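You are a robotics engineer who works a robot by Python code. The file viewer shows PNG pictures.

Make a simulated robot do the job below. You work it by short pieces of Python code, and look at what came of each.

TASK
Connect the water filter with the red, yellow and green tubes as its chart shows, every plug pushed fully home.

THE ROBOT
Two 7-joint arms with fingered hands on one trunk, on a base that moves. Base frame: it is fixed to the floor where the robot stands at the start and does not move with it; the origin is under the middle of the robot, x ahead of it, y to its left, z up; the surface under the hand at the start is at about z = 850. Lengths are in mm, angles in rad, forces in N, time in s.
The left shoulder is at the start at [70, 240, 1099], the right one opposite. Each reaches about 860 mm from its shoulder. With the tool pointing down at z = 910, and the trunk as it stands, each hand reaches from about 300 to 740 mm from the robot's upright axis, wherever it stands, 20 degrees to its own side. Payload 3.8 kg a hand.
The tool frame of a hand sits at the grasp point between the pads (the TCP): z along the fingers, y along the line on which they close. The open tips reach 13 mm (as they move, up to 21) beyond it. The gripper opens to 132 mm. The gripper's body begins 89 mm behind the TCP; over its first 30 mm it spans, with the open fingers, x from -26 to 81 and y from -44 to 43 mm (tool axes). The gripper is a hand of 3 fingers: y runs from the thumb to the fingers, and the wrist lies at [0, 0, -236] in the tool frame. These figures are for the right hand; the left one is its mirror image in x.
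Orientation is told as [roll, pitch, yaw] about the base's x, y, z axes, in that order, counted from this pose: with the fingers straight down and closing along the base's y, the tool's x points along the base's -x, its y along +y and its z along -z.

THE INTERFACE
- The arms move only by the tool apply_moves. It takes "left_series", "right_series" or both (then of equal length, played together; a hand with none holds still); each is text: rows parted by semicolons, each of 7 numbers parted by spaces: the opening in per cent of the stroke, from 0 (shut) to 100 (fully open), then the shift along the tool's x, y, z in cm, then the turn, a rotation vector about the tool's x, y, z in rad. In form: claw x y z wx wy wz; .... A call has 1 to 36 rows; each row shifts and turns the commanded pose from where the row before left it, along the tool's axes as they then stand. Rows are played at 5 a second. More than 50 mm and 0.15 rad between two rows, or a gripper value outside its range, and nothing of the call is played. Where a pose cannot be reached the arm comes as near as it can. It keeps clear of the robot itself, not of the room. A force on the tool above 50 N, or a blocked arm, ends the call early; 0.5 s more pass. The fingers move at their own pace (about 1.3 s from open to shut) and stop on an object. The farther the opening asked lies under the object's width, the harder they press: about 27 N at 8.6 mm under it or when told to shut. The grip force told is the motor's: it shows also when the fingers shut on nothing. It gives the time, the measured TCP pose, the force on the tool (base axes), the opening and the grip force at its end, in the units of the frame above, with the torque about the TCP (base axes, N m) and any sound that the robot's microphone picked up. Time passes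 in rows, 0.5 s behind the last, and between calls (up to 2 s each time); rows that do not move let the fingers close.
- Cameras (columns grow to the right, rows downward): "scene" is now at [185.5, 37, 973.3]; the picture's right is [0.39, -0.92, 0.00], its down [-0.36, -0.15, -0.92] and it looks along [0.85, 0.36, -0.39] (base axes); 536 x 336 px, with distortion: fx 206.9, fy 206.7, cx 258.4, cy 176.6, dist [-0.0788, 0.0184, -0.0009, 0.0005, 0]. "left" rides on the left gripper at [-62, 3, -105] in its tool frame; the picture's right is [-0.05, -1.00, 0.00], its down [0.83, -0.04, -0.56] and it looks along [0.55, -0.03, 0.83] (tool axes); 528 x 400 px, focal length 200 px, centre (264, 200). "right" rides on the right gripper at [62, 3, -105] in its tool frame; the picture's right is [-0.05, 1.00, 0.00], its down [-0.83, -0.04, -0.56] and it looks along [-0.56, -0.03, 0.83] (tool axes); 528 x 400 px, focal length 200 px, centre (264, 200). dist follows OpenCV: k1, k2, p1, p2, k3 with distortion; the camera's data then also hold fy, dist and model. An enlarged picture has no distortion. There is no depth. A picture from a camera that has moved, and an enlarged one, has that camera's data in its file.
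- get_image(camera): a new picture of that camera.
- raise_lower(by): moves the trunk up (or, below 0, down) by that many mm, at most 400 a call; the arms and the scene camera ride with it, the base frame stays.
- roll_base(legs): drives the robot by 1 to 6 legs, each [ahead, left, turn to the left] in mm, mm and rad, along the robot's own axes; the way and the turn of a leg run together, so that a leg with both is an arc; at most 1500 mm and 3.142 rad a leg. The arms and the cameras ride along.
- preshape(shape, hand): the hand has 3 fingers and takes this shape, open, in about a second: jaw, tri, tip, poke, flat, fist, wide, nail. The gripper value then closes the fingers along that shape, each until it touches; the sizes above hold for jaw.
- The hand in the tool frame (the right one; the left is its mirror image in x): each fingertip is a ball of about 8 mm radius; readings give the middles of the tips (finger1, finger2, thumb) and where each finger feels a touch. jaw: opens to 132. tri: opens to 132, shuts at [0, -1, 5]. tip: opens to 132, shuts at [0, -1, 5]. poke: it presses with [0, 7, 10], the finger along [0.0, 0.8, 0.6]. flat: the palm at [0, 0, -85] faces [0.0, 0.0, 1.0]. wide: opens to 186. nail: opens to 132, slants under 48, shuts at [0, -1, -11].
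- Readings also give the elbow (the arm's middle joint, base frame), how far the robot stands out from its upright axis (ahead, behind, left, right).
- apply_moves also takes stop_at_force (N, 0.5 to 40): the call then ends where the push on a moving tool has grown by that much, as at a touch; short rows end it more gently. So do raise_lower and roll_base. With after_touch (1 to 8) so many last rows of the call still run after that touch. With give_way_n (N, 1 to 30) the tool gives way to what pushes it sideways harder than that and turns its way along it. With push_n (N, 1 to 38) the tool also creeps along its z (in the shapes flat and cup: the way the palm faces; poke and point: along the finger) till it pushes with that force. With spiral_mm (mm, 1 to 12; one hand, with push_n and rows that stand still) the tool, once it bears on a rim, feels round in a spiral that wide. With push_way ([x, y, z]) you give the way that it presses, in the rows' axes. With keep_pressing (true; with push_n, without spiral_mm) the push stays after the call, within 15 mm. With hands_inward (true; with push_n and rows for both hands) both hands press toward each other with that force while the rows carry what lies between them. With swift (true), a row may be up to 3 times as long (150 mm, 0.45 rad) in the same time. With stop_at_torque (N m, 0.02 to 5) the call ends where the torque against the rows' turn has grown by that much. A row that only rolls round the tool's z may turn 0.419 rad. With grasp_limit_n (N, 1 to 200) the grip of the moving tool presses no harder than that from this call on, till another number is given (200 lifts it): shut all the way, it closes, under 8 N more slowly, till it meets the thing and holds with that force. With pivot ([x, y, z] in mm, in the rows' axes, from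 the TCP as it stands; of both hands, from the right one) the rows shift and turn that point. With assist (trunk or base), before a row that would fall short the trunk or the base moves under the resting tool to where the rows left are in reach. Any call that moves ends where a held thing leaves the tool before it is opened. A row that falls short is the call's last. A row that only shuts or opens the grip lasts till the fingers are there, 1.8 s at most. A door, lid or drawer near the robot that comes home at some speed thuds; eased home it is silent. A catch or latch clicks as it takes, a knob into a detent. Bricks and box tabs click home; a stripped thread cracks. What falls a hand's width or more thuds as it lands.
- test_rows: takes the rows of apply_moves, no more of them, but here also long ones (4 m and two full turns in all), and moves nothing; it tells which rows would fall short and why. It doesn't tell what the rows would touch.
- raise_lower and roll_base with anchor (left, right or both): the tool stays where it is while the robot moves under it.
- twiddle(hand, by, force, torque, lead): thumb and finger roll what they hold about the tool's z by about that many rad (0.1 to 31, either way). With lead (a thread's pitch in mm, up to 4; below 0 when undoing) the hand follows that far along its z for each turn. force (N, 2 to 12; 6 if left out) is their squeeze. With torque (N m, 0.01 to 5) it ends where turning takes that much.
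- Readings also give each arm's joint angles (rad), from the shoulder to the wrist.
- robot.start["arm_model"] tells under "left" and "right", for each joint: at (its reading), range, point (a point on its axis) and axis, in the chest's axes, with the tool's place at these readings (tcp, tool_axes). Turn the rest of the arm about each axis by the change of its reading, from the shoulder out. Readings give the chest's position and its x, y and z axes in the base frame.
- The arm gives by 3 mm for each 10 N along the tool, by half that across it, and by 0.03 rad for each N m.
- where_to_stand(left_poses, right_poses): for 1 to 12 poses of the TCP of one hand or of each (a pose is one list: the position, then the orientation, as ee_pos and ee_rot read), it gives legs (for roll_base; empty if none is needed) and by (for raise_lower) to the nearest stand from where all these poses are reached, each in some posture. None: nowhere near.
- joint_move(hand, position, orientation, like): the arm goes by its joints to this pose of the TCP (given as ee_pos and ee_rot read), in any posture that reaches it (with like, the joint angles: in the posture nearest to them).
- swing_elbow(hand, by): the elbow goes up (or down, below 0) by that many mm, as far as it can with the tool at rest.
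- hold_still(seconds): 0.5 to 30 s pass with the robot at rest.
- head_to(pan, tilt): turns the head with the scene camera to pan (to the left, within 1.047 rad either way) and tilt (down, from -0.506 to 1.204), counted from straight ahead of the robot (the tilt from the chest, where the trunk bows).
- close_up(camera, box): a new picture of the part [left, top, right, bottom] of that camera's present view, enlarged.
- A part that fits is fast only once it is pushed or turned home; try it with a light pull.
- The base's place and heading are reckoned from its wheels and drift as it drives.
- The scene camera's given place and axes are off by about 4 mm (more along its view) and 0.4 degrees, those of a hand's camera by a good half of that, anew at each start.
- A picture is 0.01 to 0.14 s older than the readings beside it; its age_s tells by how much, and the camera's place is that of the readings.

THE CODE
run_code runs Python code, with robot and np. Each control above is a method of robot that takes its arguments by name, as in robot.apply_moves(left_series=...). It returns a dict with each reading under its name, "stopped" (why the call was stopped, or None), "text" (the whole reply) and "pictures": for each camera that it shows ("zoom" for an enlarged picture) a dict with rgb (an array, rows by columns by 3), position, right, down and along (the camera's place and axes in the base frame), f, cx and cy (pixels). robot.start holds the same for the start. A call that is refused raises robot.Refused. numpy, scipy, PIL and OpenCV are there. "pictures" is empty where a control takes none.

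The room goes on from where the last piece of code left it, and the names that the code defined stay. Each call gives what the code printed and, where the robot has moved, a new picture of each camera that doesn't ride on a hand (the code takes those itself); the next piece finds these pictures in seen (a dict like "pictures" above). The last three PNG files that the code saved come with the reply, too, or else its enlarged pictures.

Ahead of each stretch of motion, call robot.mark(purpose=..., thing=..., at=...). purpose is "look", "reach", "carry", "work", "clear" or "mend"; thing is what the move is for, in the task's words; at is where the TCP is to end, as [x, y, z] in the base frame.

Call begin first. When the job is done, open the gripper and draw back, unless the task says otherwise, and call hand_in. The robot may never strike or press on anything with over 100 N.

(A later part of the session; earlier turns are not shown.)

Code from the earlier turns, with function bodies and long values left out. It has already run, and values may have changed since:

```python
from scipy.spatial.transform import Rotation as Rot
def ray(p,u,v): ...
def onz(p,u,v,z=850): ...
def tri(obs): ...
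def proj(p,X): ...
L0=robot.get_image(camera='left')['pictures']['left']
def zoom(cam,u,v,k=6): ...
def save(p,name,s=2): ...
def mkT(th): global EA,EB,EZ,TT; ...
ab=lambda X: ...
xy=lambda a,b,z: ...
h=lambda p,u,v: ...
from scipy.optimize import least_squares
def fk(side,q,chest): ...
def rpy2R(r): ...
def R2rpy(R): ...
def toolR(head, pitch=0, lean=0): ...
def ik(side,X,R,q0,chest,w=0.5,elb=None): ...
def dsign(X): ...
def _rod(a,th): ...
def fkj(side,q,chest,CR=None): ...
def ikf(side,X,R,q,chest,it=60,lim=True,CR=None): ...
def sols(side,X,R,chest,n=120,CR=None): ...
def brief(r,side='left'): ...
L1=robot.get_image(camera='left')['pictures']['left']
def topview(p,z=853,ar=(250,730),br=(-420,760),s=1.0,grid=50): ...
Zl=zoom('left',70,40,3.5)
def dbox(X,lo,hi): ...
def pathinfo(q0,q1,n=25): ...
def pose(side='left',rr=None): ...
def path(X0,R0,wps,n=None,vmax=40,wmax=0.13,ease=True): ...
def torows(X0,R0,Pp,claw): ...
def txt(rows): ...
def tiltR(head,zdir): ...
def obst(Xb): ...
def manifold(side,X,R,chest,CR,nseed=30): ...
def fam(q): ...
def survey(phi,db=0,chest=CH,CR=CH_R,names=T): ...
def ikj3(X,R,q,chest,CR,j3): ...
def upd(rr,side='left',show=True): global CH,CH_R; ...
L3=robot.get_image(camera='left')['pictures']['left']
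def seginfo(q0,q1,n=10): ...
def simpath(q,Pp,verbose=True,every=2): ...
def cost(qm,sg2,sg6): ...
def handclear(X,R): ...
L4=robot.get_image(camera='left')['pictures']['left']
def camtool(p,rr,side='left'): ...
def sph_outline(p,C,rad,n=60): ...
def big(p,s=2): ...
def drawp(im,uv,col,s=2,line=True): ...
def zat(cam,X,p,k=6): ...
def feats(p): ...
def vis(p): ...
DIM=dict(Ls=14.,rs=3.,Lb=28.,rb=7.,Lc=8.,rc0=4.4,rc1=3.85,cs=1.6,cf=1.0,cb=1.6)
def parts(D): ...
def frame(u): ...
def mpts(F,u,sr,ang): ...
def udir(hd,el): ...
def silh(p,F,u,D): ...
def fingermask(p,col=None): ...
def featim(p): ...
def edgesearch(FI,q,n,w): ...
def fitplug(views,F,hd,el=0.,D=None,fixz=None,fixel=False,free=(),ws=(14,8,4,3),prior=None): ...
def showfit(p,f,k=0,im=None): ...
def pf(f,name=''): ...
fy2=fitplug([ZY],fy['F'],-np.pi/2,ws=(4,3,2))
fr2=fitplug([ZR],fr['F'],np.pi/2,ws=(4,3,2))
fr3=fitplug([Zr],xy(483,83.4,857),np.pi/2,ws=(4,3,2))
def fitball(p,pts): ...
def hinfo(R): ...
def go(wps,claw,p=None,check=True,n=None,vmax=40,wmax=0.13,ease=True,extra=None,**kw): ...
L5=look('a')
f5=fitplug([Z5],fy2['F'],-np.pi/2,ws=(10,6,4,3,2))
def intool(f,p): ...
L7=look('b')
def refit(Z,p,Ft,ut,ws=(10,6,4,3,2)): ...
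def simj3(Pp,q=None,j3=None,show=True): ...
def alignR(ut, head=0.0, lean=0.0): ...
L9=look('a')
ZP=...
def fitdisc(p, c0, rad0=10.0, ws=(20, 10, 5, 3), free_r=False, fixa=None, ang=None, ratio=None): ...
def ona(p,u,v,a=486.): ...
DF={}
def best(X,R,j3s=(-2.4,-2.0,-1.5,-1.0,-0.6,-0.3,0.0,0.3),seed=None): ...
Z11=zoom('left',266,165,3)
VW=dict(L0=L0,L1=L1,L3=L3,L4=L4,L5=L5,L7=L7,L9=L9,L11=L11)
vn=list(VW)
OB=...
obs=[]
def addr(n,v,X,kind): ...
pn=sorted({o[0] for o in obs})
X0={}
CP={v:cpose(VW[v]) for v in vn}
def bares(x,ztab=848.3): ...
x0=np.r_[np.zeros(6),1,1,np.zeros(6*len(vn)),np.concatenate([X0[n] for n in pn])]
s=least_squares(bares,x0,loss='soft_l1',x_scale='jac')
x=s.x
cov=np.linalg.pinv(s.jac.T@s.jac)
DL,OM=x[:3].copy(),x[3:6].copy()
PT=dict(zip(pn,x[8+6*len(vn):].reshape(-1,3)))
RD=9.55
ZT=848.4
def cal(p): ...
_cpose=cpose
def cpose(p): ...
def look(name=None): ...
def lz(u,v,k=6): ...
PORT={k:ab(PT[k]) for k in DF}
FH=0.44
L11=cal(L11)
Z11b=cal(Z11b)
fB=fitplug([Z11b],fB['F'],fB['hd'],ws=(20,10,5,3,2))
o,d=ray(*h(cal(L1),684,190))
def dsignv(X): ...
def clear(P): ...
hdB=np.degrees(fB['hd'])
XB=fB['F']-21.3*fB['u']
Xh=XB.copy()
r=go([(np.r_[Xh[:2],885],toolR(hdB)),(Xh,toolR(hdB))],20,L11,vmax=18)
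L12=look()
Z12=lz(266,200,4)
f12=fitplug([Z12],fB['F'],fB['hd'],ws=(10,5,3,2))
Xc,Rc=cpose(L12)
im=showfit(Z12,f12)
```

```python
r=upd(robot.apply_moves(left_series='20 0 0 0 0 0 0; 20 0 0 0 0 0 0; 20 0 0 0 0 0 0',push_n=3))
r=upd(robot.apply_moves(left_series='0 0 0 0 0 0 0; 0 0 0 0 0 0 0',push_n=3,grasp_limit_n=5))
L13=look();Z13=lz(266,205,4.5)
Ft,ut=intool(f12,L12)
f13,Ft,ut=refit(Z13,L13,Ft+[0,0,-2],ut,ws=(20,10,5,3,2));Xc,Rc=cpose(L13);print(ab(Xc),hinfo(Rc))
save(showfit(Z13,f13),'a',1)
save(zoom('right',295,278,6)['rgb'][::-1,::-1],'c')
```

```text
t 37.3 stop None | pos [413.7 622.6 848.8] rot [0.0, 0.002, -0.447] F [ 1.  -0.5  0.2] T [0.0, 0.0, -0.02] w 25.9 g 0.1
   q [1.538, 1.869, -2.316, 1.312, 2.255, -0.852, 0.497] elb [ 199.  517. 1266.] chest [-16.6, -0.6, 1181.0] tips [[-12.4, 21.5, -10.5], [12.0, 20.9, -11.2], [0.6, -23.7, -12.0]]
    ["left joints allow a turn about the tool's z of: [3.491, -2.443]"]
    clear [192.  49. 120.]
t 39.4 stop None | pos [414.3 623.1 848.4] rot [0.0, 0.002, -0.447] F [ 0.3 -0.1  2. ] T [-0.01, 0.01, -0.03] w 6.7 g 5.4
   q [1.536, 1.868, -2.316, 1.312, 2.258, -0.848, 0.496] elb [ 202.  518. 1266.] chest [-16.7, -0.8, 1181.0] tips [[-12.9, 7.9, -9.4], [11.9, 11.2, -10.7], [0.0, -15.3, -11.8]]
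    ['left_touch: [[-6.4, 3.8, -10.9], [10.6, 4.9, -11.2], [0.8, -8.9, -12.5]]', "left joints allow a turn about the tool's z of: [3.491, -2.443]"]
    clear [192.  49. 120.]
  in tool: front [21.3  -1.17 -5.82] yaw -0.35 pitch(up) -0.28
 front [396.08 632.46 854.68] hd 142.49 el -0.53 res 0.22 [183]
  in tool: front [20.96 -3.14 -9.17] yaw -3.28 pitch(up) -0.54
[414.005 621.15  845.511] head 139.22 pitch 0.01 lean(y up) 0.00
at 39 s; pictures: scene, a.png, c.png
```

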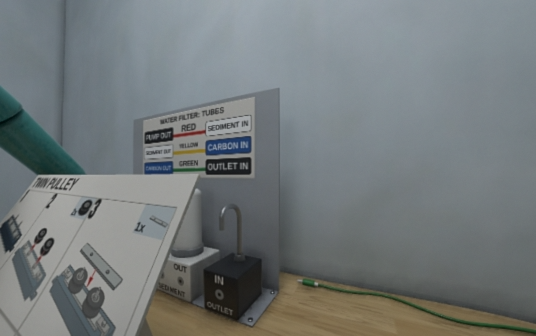

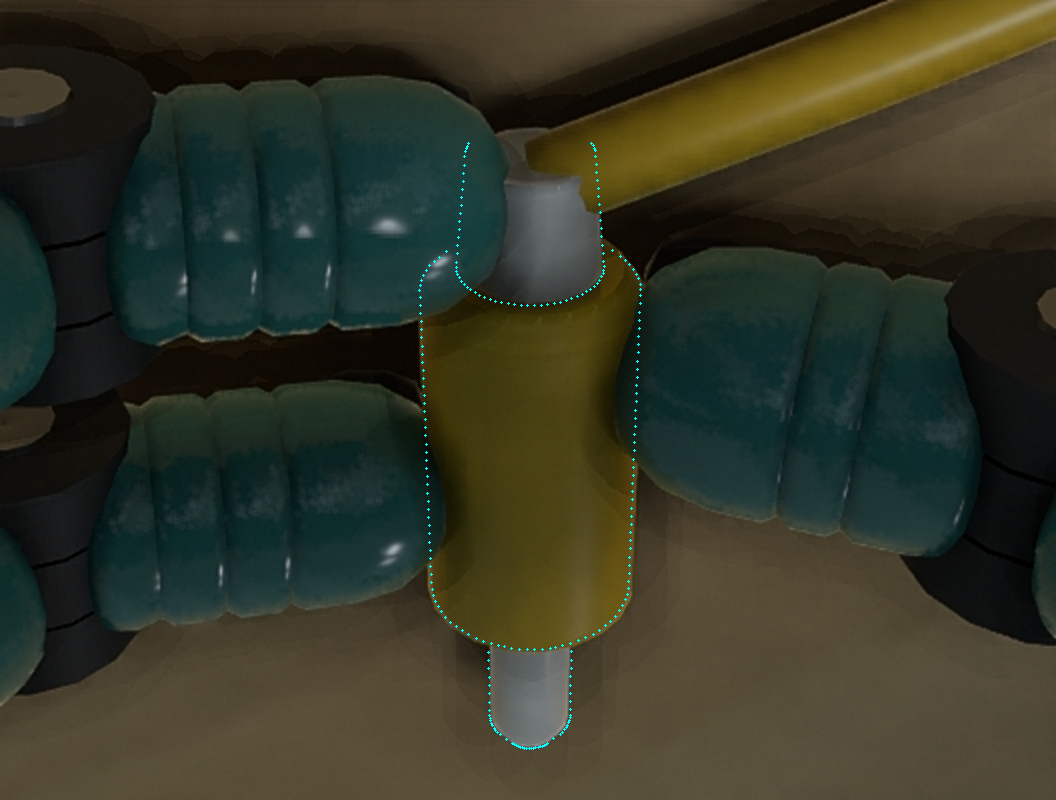

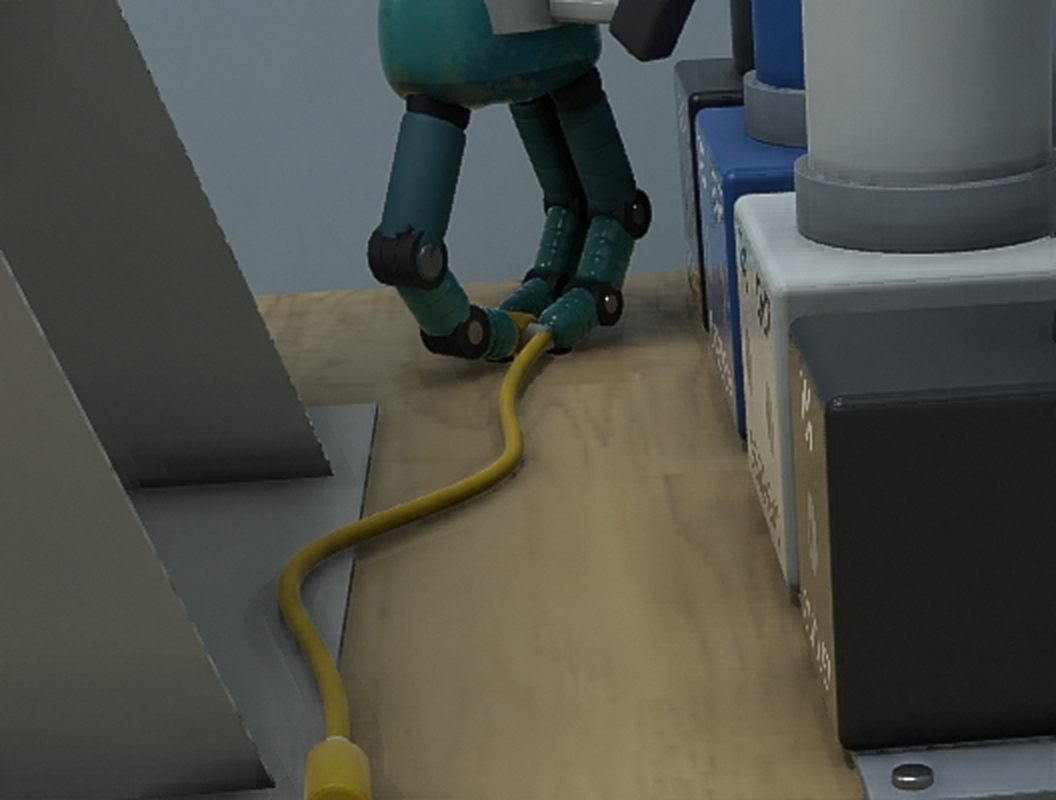

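```python
def portpose(name,Ft,ut,gap,lean=0.,port=None):
    # tool pose with the plug's body front `gap` mm before the port's face
    R=alignR(ut,FH,lean);n=udir(np.radians(FH),0);Pp_=xy(*(PORT[name] if port is None else port))
    return Pp_-gap*n-R@Ft,R
robot.mark(purpose="carry", thing="yellow tube's plug to CARBON IN", at=xy(459,553,883).round().tolist())
Xs,Rs=portpose('carbin',Ft,ut,14.3+13);print(ab(Xs),hinfo(Rs))
Xc,Rc=cpose(L13)
wps=[(Xc+[0,0,14],Rc),(xy(420,612,884),toolR(110)),(xy(428,570,890),toolR(45)),(Xs,Rs)]
Pp=path(Xc,Rc,wps,vmax=10,wmax=0.128);print(len(Pp));q,mc=simj3(Pp)
assert mc.min()>45
r=go(wps,0,L13,vmax=10,wmax=0.128)
L14=look();Z14=lz(266,215,4);ZR14=zoom('right',283,272,6)
f14,Ft,ut=refit(Z14,L14,Ft,ut,ws=(16,8,4,3,2));save(showfit(Z14,f14),'a',1);print(ab(cpose(L14)[0]),hinfo(cpose(L14)[1]))
save(L14,'b');save(ZR14['rgb'][::-1,::-1],'c')
```

```text
[431.734 550.224 883.328] head -2.84 pitch 0.54 lean(y up) -0.02
21
sim: end q [ 1.81  1.97 -2.32  1.56  1.92 -0.98 -1.62] err 0.0 clear [193.  50. 108.] hand 77 margin 0.25
t 44.0 stop None | pos [431.9 550.7 883.7] rot [-0.004, 0.008, -2.924] F [-0.2 -0.  -0.1] T [0.02, 0.03, 0.01] w 6.3 g 5.6
   q [1.522, 1.965, -2.039, 1.578, 1.941, -0.969, -1.616] elb [ 176.  522. 1280.] chest [-16.7, -0.6, 1181.0] tips [[-12.9, 7.9, -9.4], [12.7, 10.8, -9.8], [0.0, -15.3, -11.8]]
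    ['left_touch: [[-5.9, 4.2, -9.8], [11.0, 3.7, -11.2], [1.3, -9.1, -11.4]]', "left joints allow a turn about the tool's z of: [1.396, -4.538]"]
    clear [217.  60. 108.]
 front [451.79 552.03 890.25] hd 1.76 el -0.25 res 0.27 [176]
  in tool: front [21.34 -3.57 -8.06] yaw -4.54 pitch(up) -0.71
[430.365 549.55  881.998] head -2.78 pitch 0.44 lean(y up) -0.38
at 44 s; pictures: scene, a.png, b.png, c.png
```

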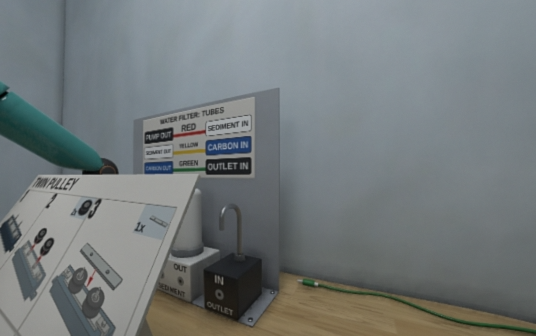

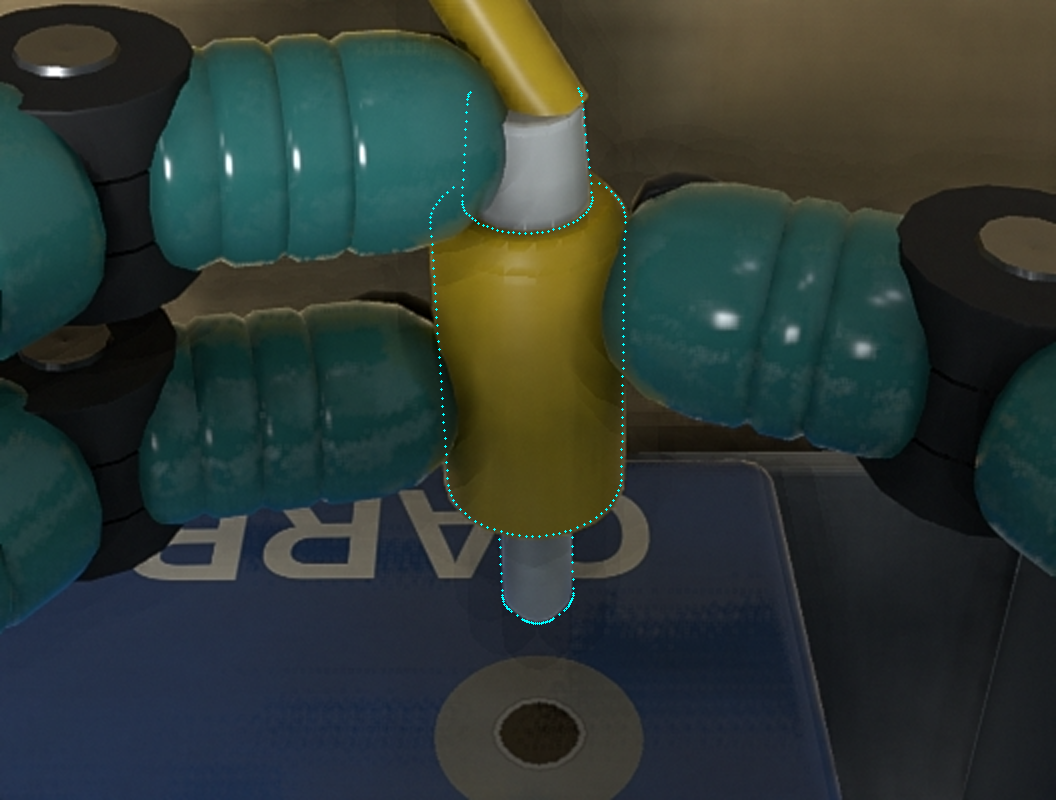

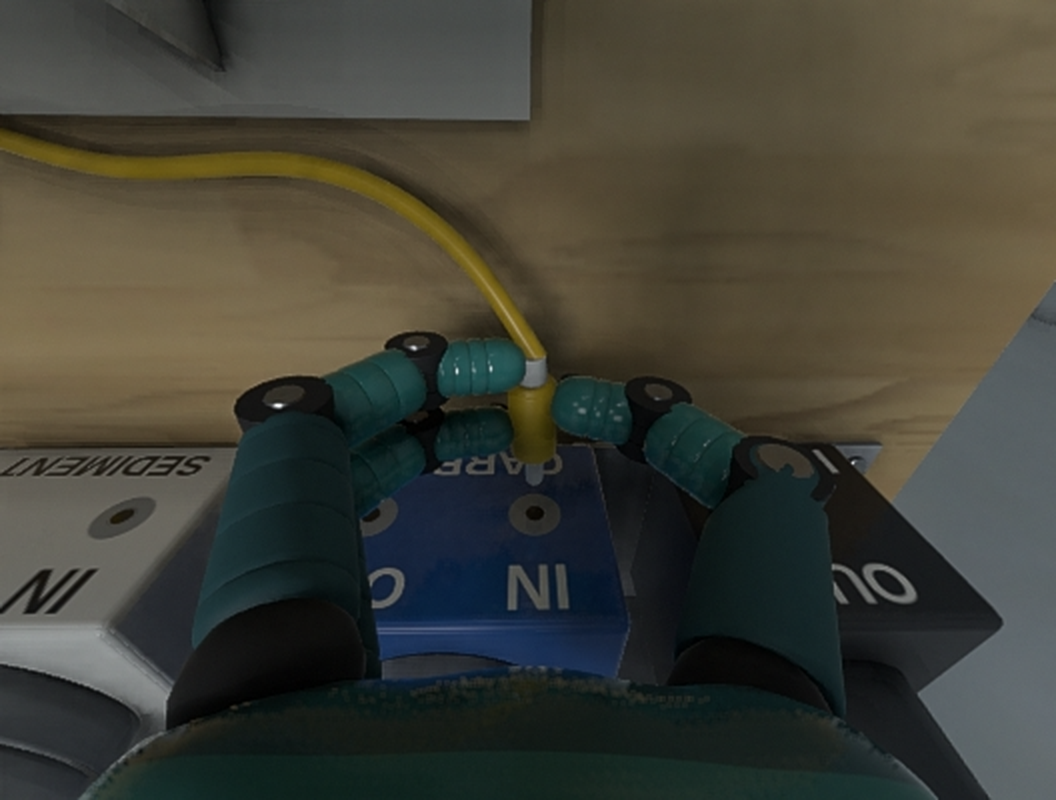

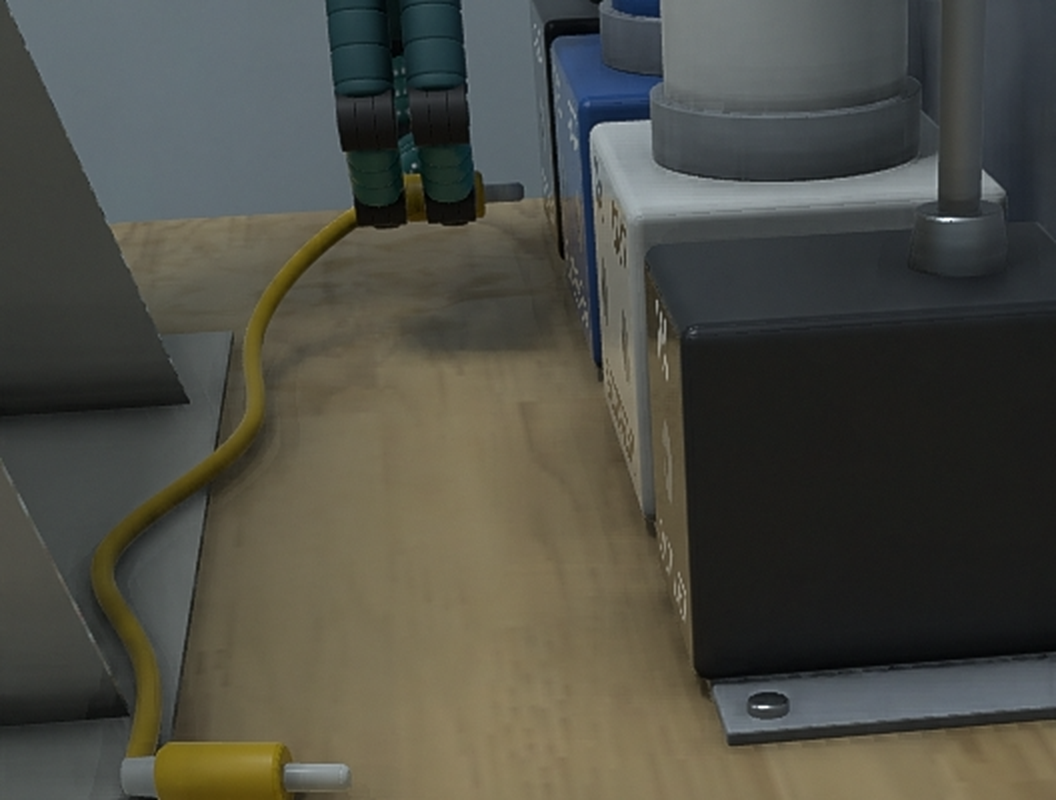

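```python
def measport(name,p,k=6):
    u,v=proj(p,xy(*PORT[name]));Z=lz(u,v,k);x,e,n,uv=fitdisc(Z,PORT[name],RD,ws=(16,8,4,3,2));print(name,'port',x[:3].round(2),'res',round(e,2),n)
    im=np.clip(big(Z)*1.4,0,255).astype(np.uint8);drawp(im,uv,(255,0,0));return x[:3],im,Z
pc,im,Zd=measport('carbin',L14);save(im,'a',1)
Z14b=lz(266,205,6);f14,Ft,ut=refit(Z14b,L14,Ft,ut,ws=(6,4,3,2));save(showfit(Z14b,f14),'b',1)
# side view: compare plug and port as the right camera sees them
ZR14=zoom('right',283,285,6);im=big(ZR14)
t=np.linspace(0,2*np.pi,40)
for k in PORT:drawp(im,proj(ZR14,(PORT[k]+RD*np.stack([0*t,np.cos(t),np.sin(t)],1))@TT),(255,0,0))
im=showfit(ZR14,f14,im=im)[::-1,::-1];save(np.clip(im[250:620,330:780]*1.3,0,255).astype(np.uint8),'c',2.3)
```

```text
carbin port [480.19 552.69 892.47] res 0.1 90
 front [451.45 552.07 890.91] hd 1.87 el 0.25 res 0.33 [175]
  in tool: front [21.01 -3.59 -8.73] yaw -4.64 pitch(up) -0.22
at 44 s; pictures: a.png, b.png, c.png
```

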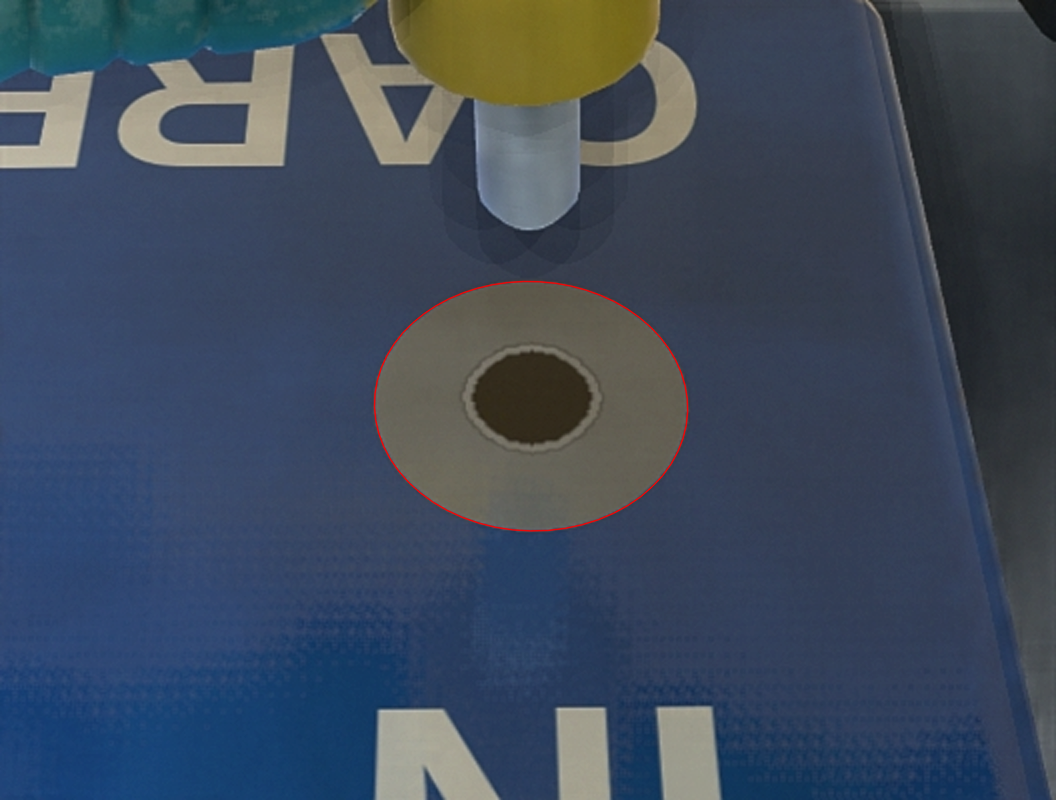

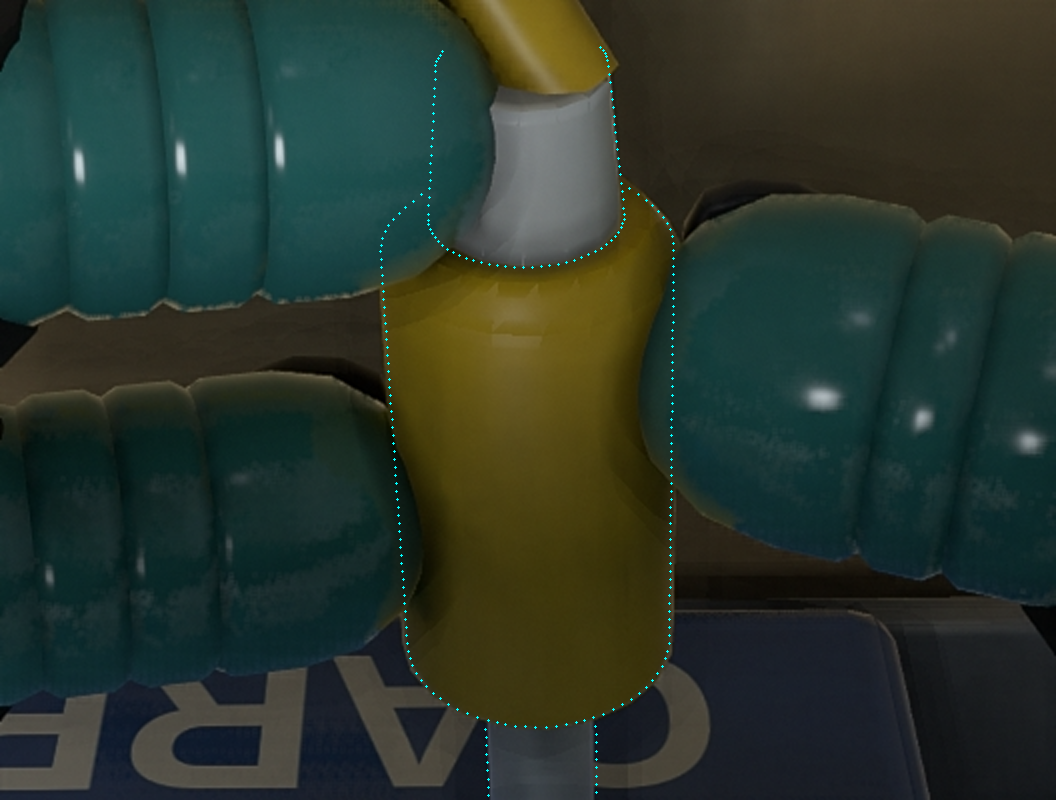

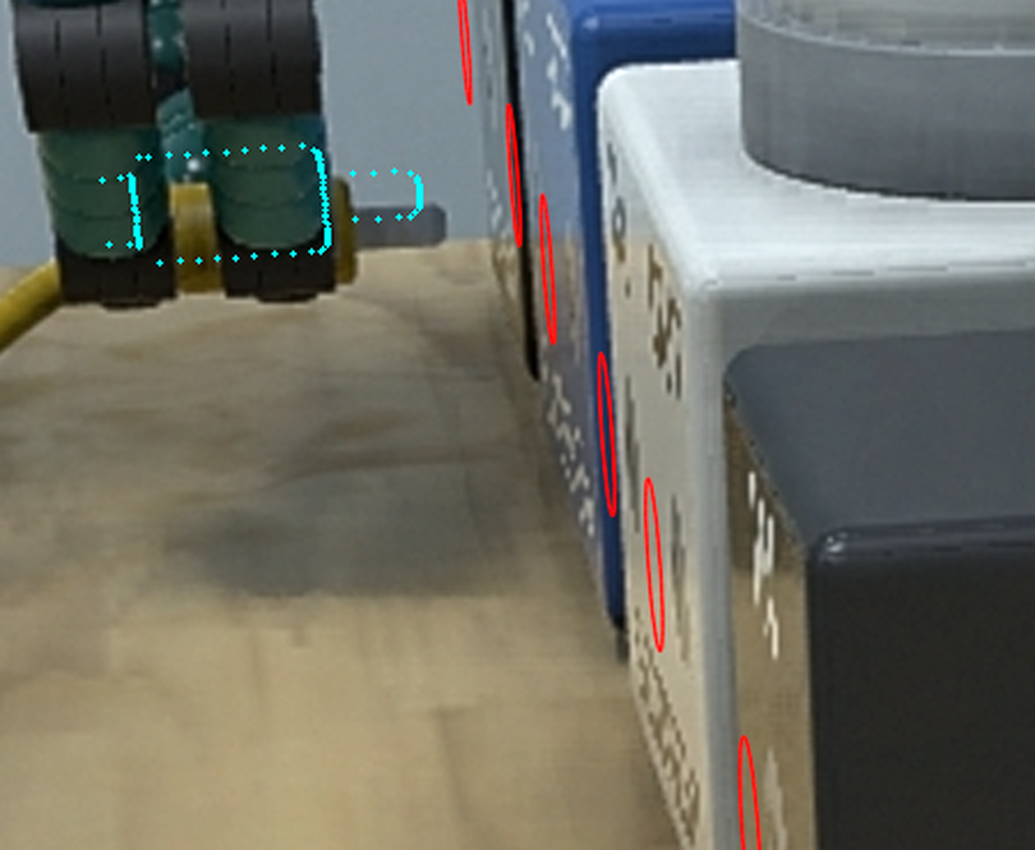

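```python
PORT['carbin']=pc
Ft=np.array([21.2,-3.58,-8.4]);ut=np.array([1,-0.080,0.008]);ut/=np.linalg.norm(ut)
Xs,Rs=portpose('carbin',Ft,ut,14.3+3.5);print(ab(Xs),hinfo(Rs))
r=go([(Xs,Rs)],0,L14,n=3,ease=False)
def status(name,Ft,ut,img='a',k=4,v=222,ws=(8,4,3,2)):
    p=look();Z=lz(266,v,k);f,F,u=refit(Z,p,Ft,ut,ws=ws);im=np.clip(showfit(Z,f)*1.4,0,255).astype(np.uint8)
    n=udir(np.radians(FH),0);Pw=xy(*PORT[name]);tip=f['F']+DIM['Ls']*f['u']
    t=np.linspace(0,2*np.pi,60);drawp(im,proj(Z,(PORT[name]+RD*np.stack([0*t,np.cos(t),np.sin(t)],1))@TT),(255,0,0));save(im,img,1)
    d=ab(tip-Pw);print('  gap body-face %.2f | tip: past face %.2f, left %.2f, up %.2f'%((Pw-f['F'])@n,(tip-Pw)@n,d[1]-d[0]*np.tan(np.radians(FH)),d[2]),'| tool',ab(cpose(p)[0]).round(1))
    return p,Z,f,F,u
L15,Z15,f15,Ft2,ut2=status('carbin',Ft,ut)
```

```text
[441.052 550.509 883.903] head -4.13 pitch 0.46 lean(y up) -0.02
t 45.0 stop None | pos [441.4 552.  886.4] rot [0.0, 0.007, -2.945] F [-0.7 -0.2 -1. ] T [0.0, 0.03, 0.01] w 6.3 g 5.3
   q [1.522, 1.937, -2.033, 1.536, 1.969, -0.979, -1.66] elb [ 187.  518. 1275.] chest [-16.6, -0.6, 1181.0] tips [[-12.9, 7.9, -9.4], [12.7, 10.8, -9.8], [0.0, -15.3, -11.8]]
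    ['left_touch: [[-6.2, 3.4, -9.4], [10.9, 3.5, -11.3], [0.6, -8.6, -11.7]]', "left joints allow a turn about the tool's z of: [1.222, -4.538]"]
    clear [210.  66. 118.]
 front [462.27 552.44 892.62] hd 0.48 el -0.04 res 0.22 [179]
  in tool: front [21.26 -3.6  -8.23] yaw -4.60 pitch(up) -0.57
  gap body-face 17.91 | tip: past face -3.61, left -0.11, up 0.13 | tool [440.9 550.4 884.2]
at 45 s; pictures: scene, a.png
```

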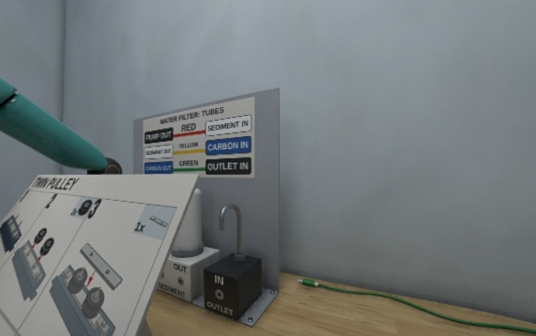

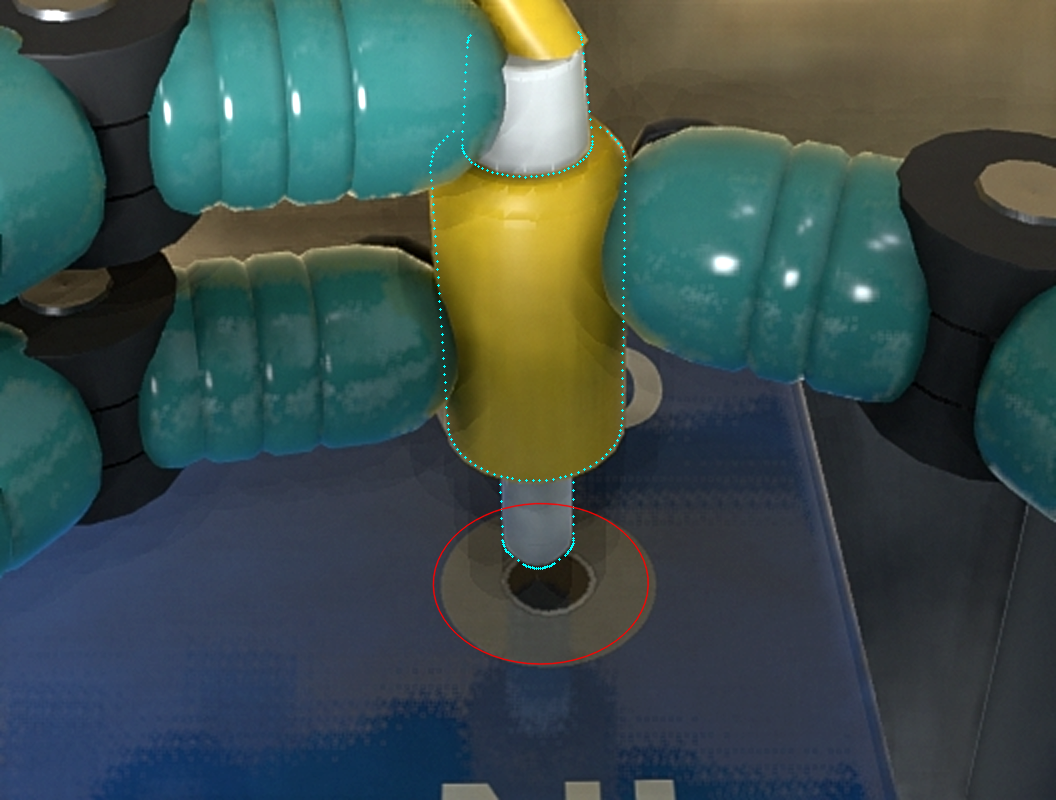

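```python
def portnow(Z,name):
    an=np.radians(np.r_[np.arange(-35,216,3)]);x,e,n,uv=fitdisc(Z,PORT[name],RD,ws=(6,4,3,2),ang=an);print('  port now',x[:3].round(2),round(e,2),n);return x[:3]
pn_=portnow(Z15,'carbin')
def pushrows(p,vecs,claw=0):
    Rc=cpose(p)[1];return txt([np.r_[claw,Rc.T@xy(*v)/10,0,0,0] for v in vecs])
tip=ab(f15['F']+DIM['Ls']*f15['u']);e=pn_-tip;print(e)
k=np.tan(np.radians(FH))
r=upd(robot.apply_moves(left_series=pushrows(L15,[(1.5,e[1]-k*(e[0]-1.5),e[2])]+[(2,2*k,0)]*5),stop_at_force=4))
L16,Z16,f16,Ft2,ut2=status('carbin',Ft2,ut2)
```

```text
port now [480.15 553.36 892.86] 0.08 84
[3.567 0.802 0.256]
t 46.9 stop stopped in row 6 (left hand): the force on the tool changed by as much as was asked; the commanded pose now lies on the row's line, as far along as the tool got | pos [452.4 552.3 885. ] rot [0.0, 0.009, -2.945] F [0.2 0.1 0.7] T [-0.01, 0.0, 0.0] w 6.1 g 4.9
   q [1.515, 1.908, -2.028, 1.494, 1.993, -0.983, -1.677] elb [ 194.  517. 1273.] chest [-16.6, -0.6, 1181.0] tips [[-12.6, 9.3, -10.7], [12.7, 10.8, -9.8], [0.0, -15.3, -11.8]]
    ['left_touch: [[-6.2, 4.0, -10.9], [11.2, 4.4, -11.1], [0.1, -8.9, -10.2]]', "left joints allow a turn about the tool's z of: [1.222, -4.538]", "stopped in row 6 (left hand): the force on the tool changed by as much as was asked; the commanded pose now lies on the row's line, as far along as the tool got"]
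    clear [203.  70. 128.]
 front [474.94 553.94 891.36] hd -0.83 el 4.88 res 0.39 [188]
  in tool: front [23.75 -3.45 -6.65] yaw -3.32 pitch(up) 4.35
  gap body-face 5.24 | tip: past face 9.01, left 0.98, up 0.10 | tool [451.1 552.2 884.5]
at 47 s; pictures: scene, a.png
```

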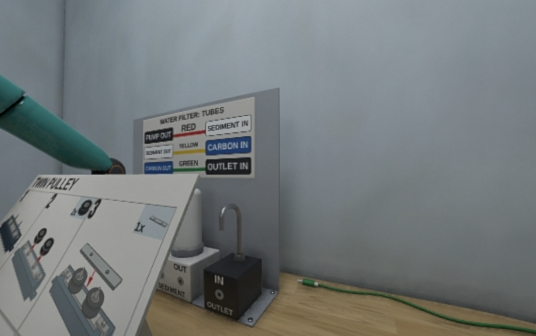

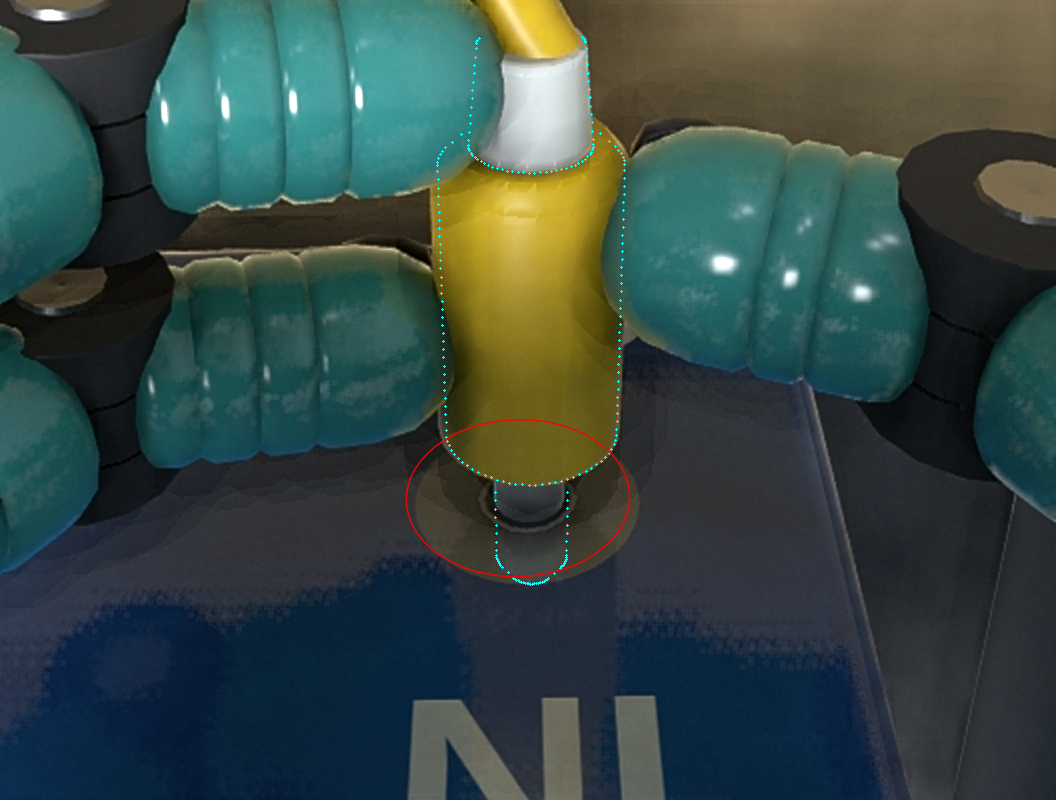

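```python
_silh=silh
NOSTEM=[False]
def silh(p,F,u,D):
    S=_silh(p,F,u,D);return S[S[:,0]>0] if NOSTEM[0] else S
r=upd(robot.apply_moves(left_series=pushrows(L16,[(1.5,1.5*k,0)]*6),stop_at_force=16,grasp_limit_n=9))
NOSTEM[0]=True
L17,Z17,f17,Ft3,ut3=status('carbin',Ft,ut)
save(zoom('right',280,275,6)['rgb'][::-1,::-1][50:250,130:400],'c',4)
```

```text
t 48.5 stop None | pos [454.9 553.3 885.2] rot [0.0, 0.005, -2.945] F [-9.2 -1.5  1.6] T [0.06, -0.08, 0.03] w 5.1 g 9.4
   q [1.51, 1.892, -2.025, 1.473, 2.004, -0.99, -1.682] elb [ 198.  516. 1272.] chest [-17.3, -1.3, 1181.4] tips [[-11.3, 8.5, -10.3], [12.7, 10.8, -9.8], [0.0, -15.3, -11.8]]
    ['left_touch: [[-7.3, 5.0, -10.3], [10.7, 4.1, -10.4], [0.4, -7.4, -10.8]]', "left joints allow a turn about the tool's z of: [1.222, -4.712]"]
    clear [200.  72. 132.]
 front [474.42 553.33 893.02] hd -1.00 el 2.01 res 0.27 [121]
  in tool: front [21.34 -2.82 -8.16] yaw -3.01 pitch(up) 1.83
  gap body-face 5.76 | tip: past face 8.53, left 0.32, up 1.05 | tool [453.  552.  884.8]
at 48 s; pictures: scene, a.png, c.png
```

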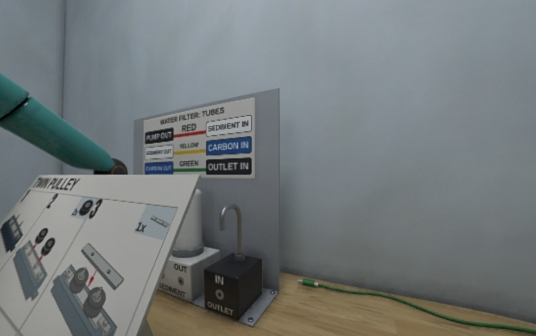

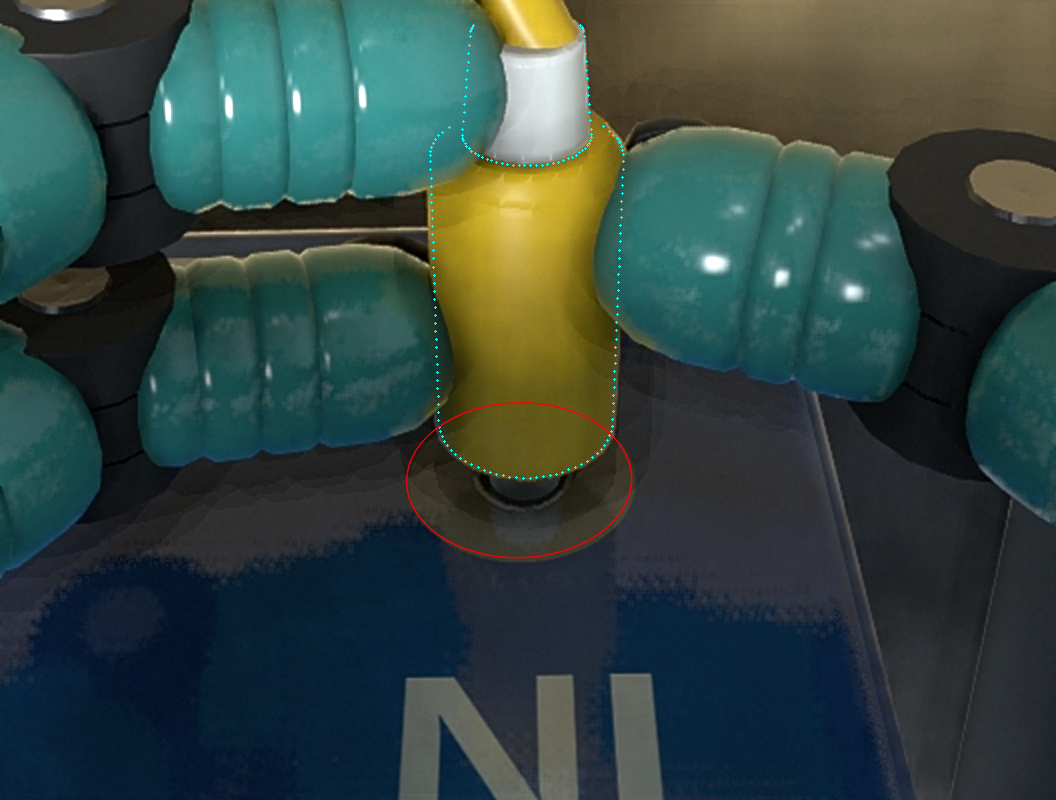

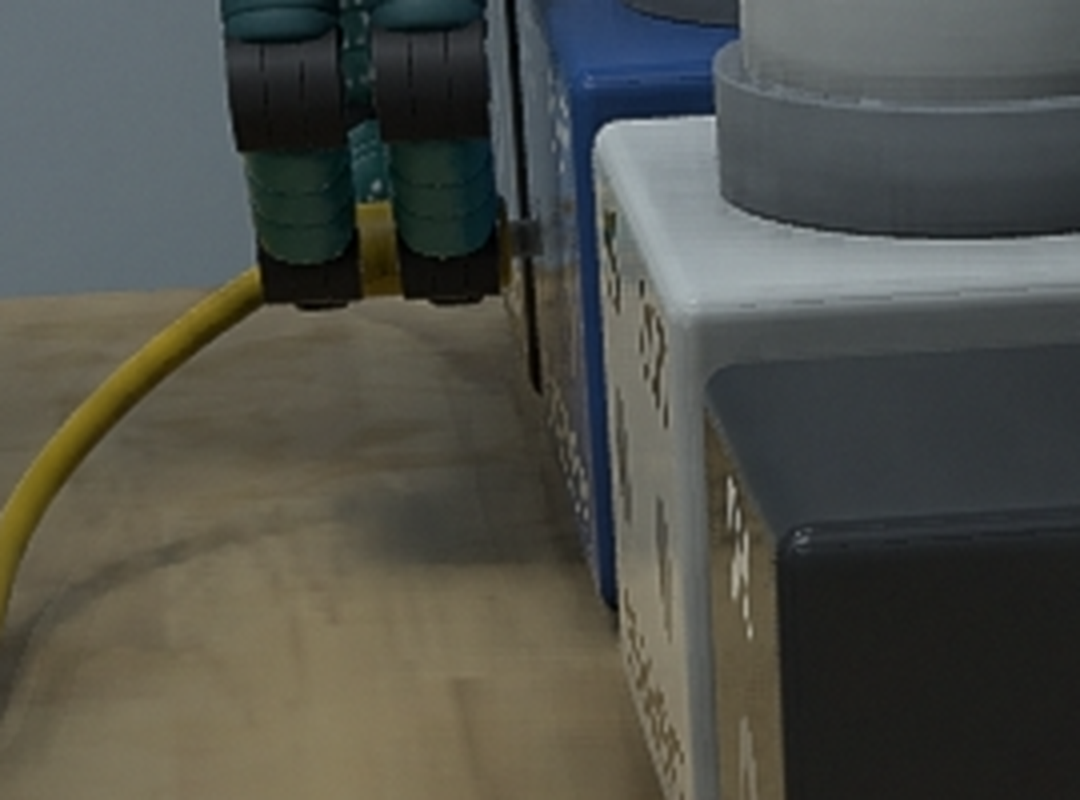

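```python
r=upd(robot.apply_moves(left_series=pushrows(L17,[(1.5,1.5*k,0)]*6),stop_at_force=14,grasp_limit_n=14))
L18,Z18,f18,Ft3,ut3=status('carbin',Ft,ut)
save(zoom('right',280,275,6)['rgb'][::-1,::-1][50:250,130:400],'c',4)
```

```text
t 49.8 stop None | pos [460.5 553.4 886.6] rot [-0.001, 0.0, -2.943] F [-15.6  -2.6   1.7] T [0.07, -0.14, 0.04] w 4.9 g 13.9
   q [1.506, 1.868, -2.019, 1.443, 2.016, -1.002, -1.689] elb [ 206.  515. 1274.] chest [-16.9, 0.3, 1181.0] tips [[-11.3, 8.5, -10.3], [12.7, 10.8, -9.8], [-0.1, -13.8, -12.2]]
    ['left_touch: [[-6.7, 5.0, -9.8], [10.2, 6.0, -11.0], [-0.3, -8.1, -12.1]]', "left joints allow a turn about the tool's z of: [1.222, -4.712]", 'heard: snap']
    clear [193.  76. 141.]
 front [479.64 553.21 893.43] hd -0.66 el 0.44 res 0.16 [115]
  in tool: front [20.58 -2.33 -8.33] yaw -3.31 pitch(up) 0.44
  gap body-face 0.54 | tip: past face 13.76, left 0.25, up 1.06 | tool [459.  552.3 885.1]
at 50 s; pictures: scene, a.png, c.png
```

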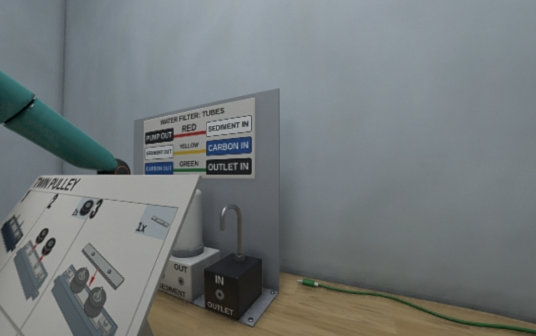

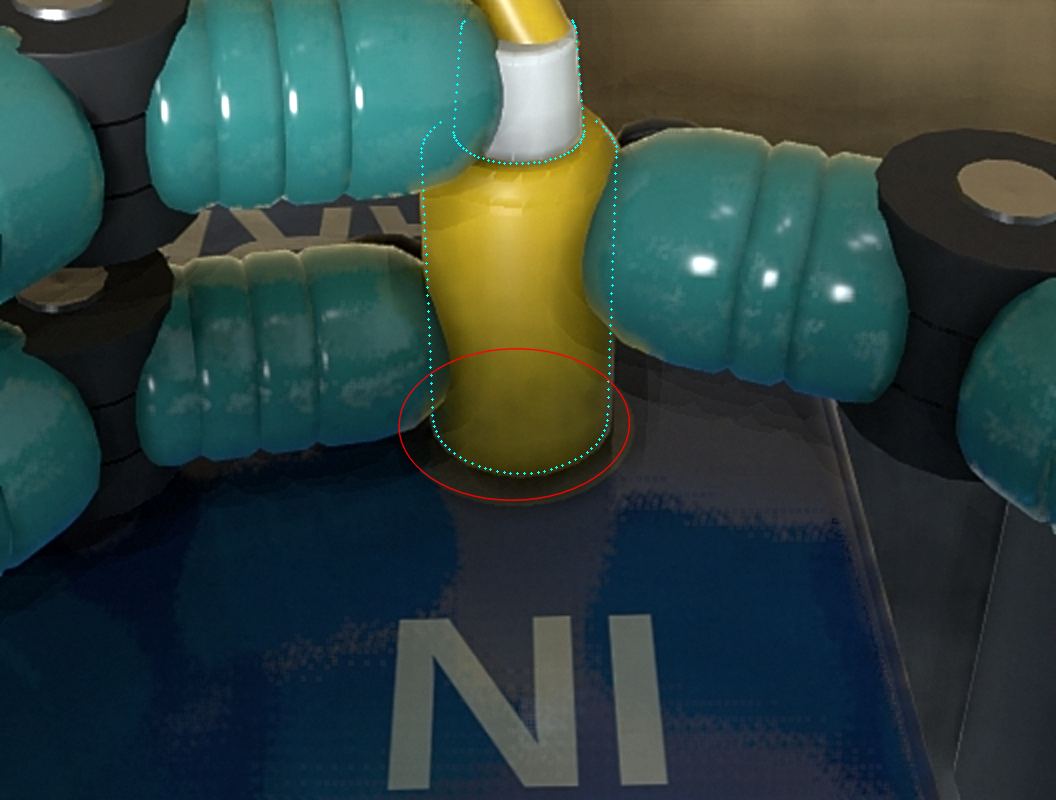

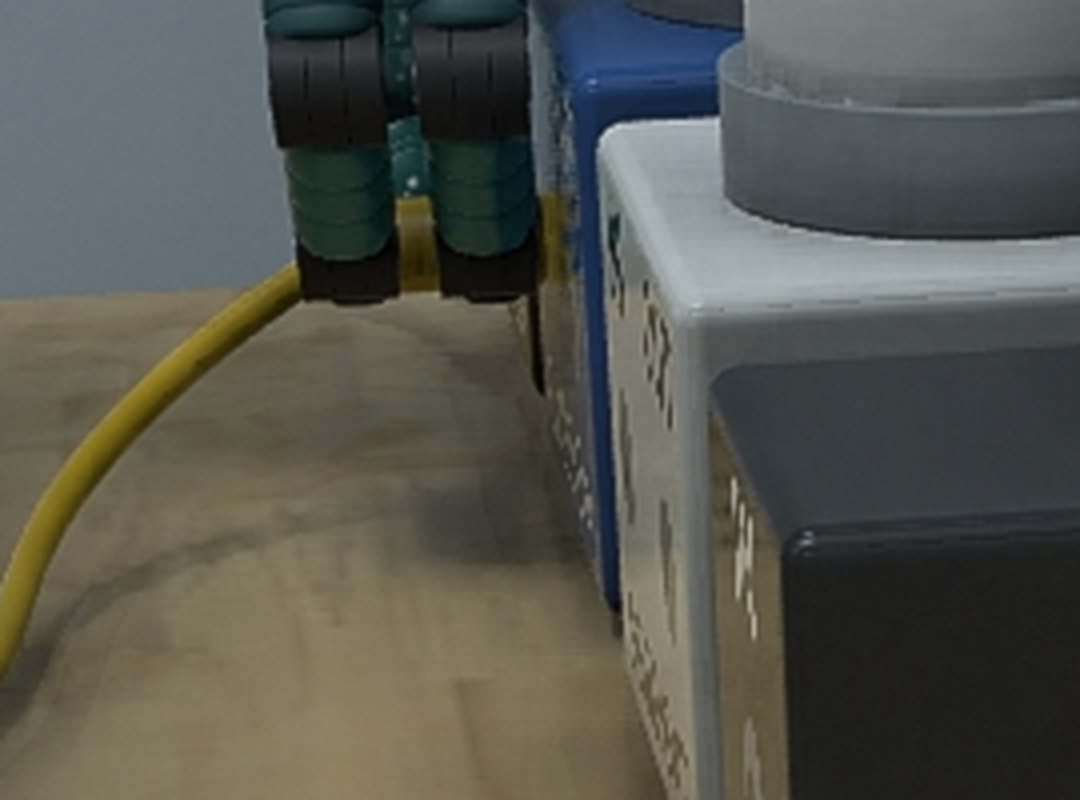

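```python
robot.mark(purpose="work", thing="light pull on the yellow plug in CARBON IN", at=xy(458,552,885).round().tolist())
r=upd(robot.apply_moves(left_series=pushrows(L18,[(-4,0,0),(-5,0,0),(-4.5,0,0)])))
L19,Z19,f19,Ft3,ut3=status('carbin',Ft3,ut3)
ZA=zoom('right',300,243,6);save(ZA['rgb'][::-1,::-1],'c')
```

```text
t 50.8 stop None | pos [458.5 551.9 885.8] rot [0.0, 0.013, -2.946] F [ 5.6  1.5 -1.3] T [-0.06, 0.09, 0.07] w 4.8 g 14.0
   q [1.503, 1.894, -2.011, 1.477, 2.0, -0.986, -1.681] elb [ 199.  516. 1274.] chest [-15.7, -0.6, 1182.0] tips [[-12.3, 8.0, -10.4], [12.7, 10.8, -9.8], [-0.1, -13.8, -12.2]]
    ['left_touch: [[-4.9, 5.1, -9.4], [11.4, 5.2, -10.7], [0.7, -8.8, -11.2]]', "left joints allow a turn about the tool's z of: [1.222, -4.538]"]
    clear [199.  74. 134.]
 front [479.62 553.19 893.68] hd 1.00 el 0.04 res 0.24 [117]
  in tool: front [21.85 -3.21 -7.51] yaw -5.13 pitch(up) -0.61
  gap body-face 0.56 | tip: past face 13.74, left 0.64, up 1.21 | tool [457.7 551.6 885.9]
at 51 s; pictures: scene, a.png, c.png
```

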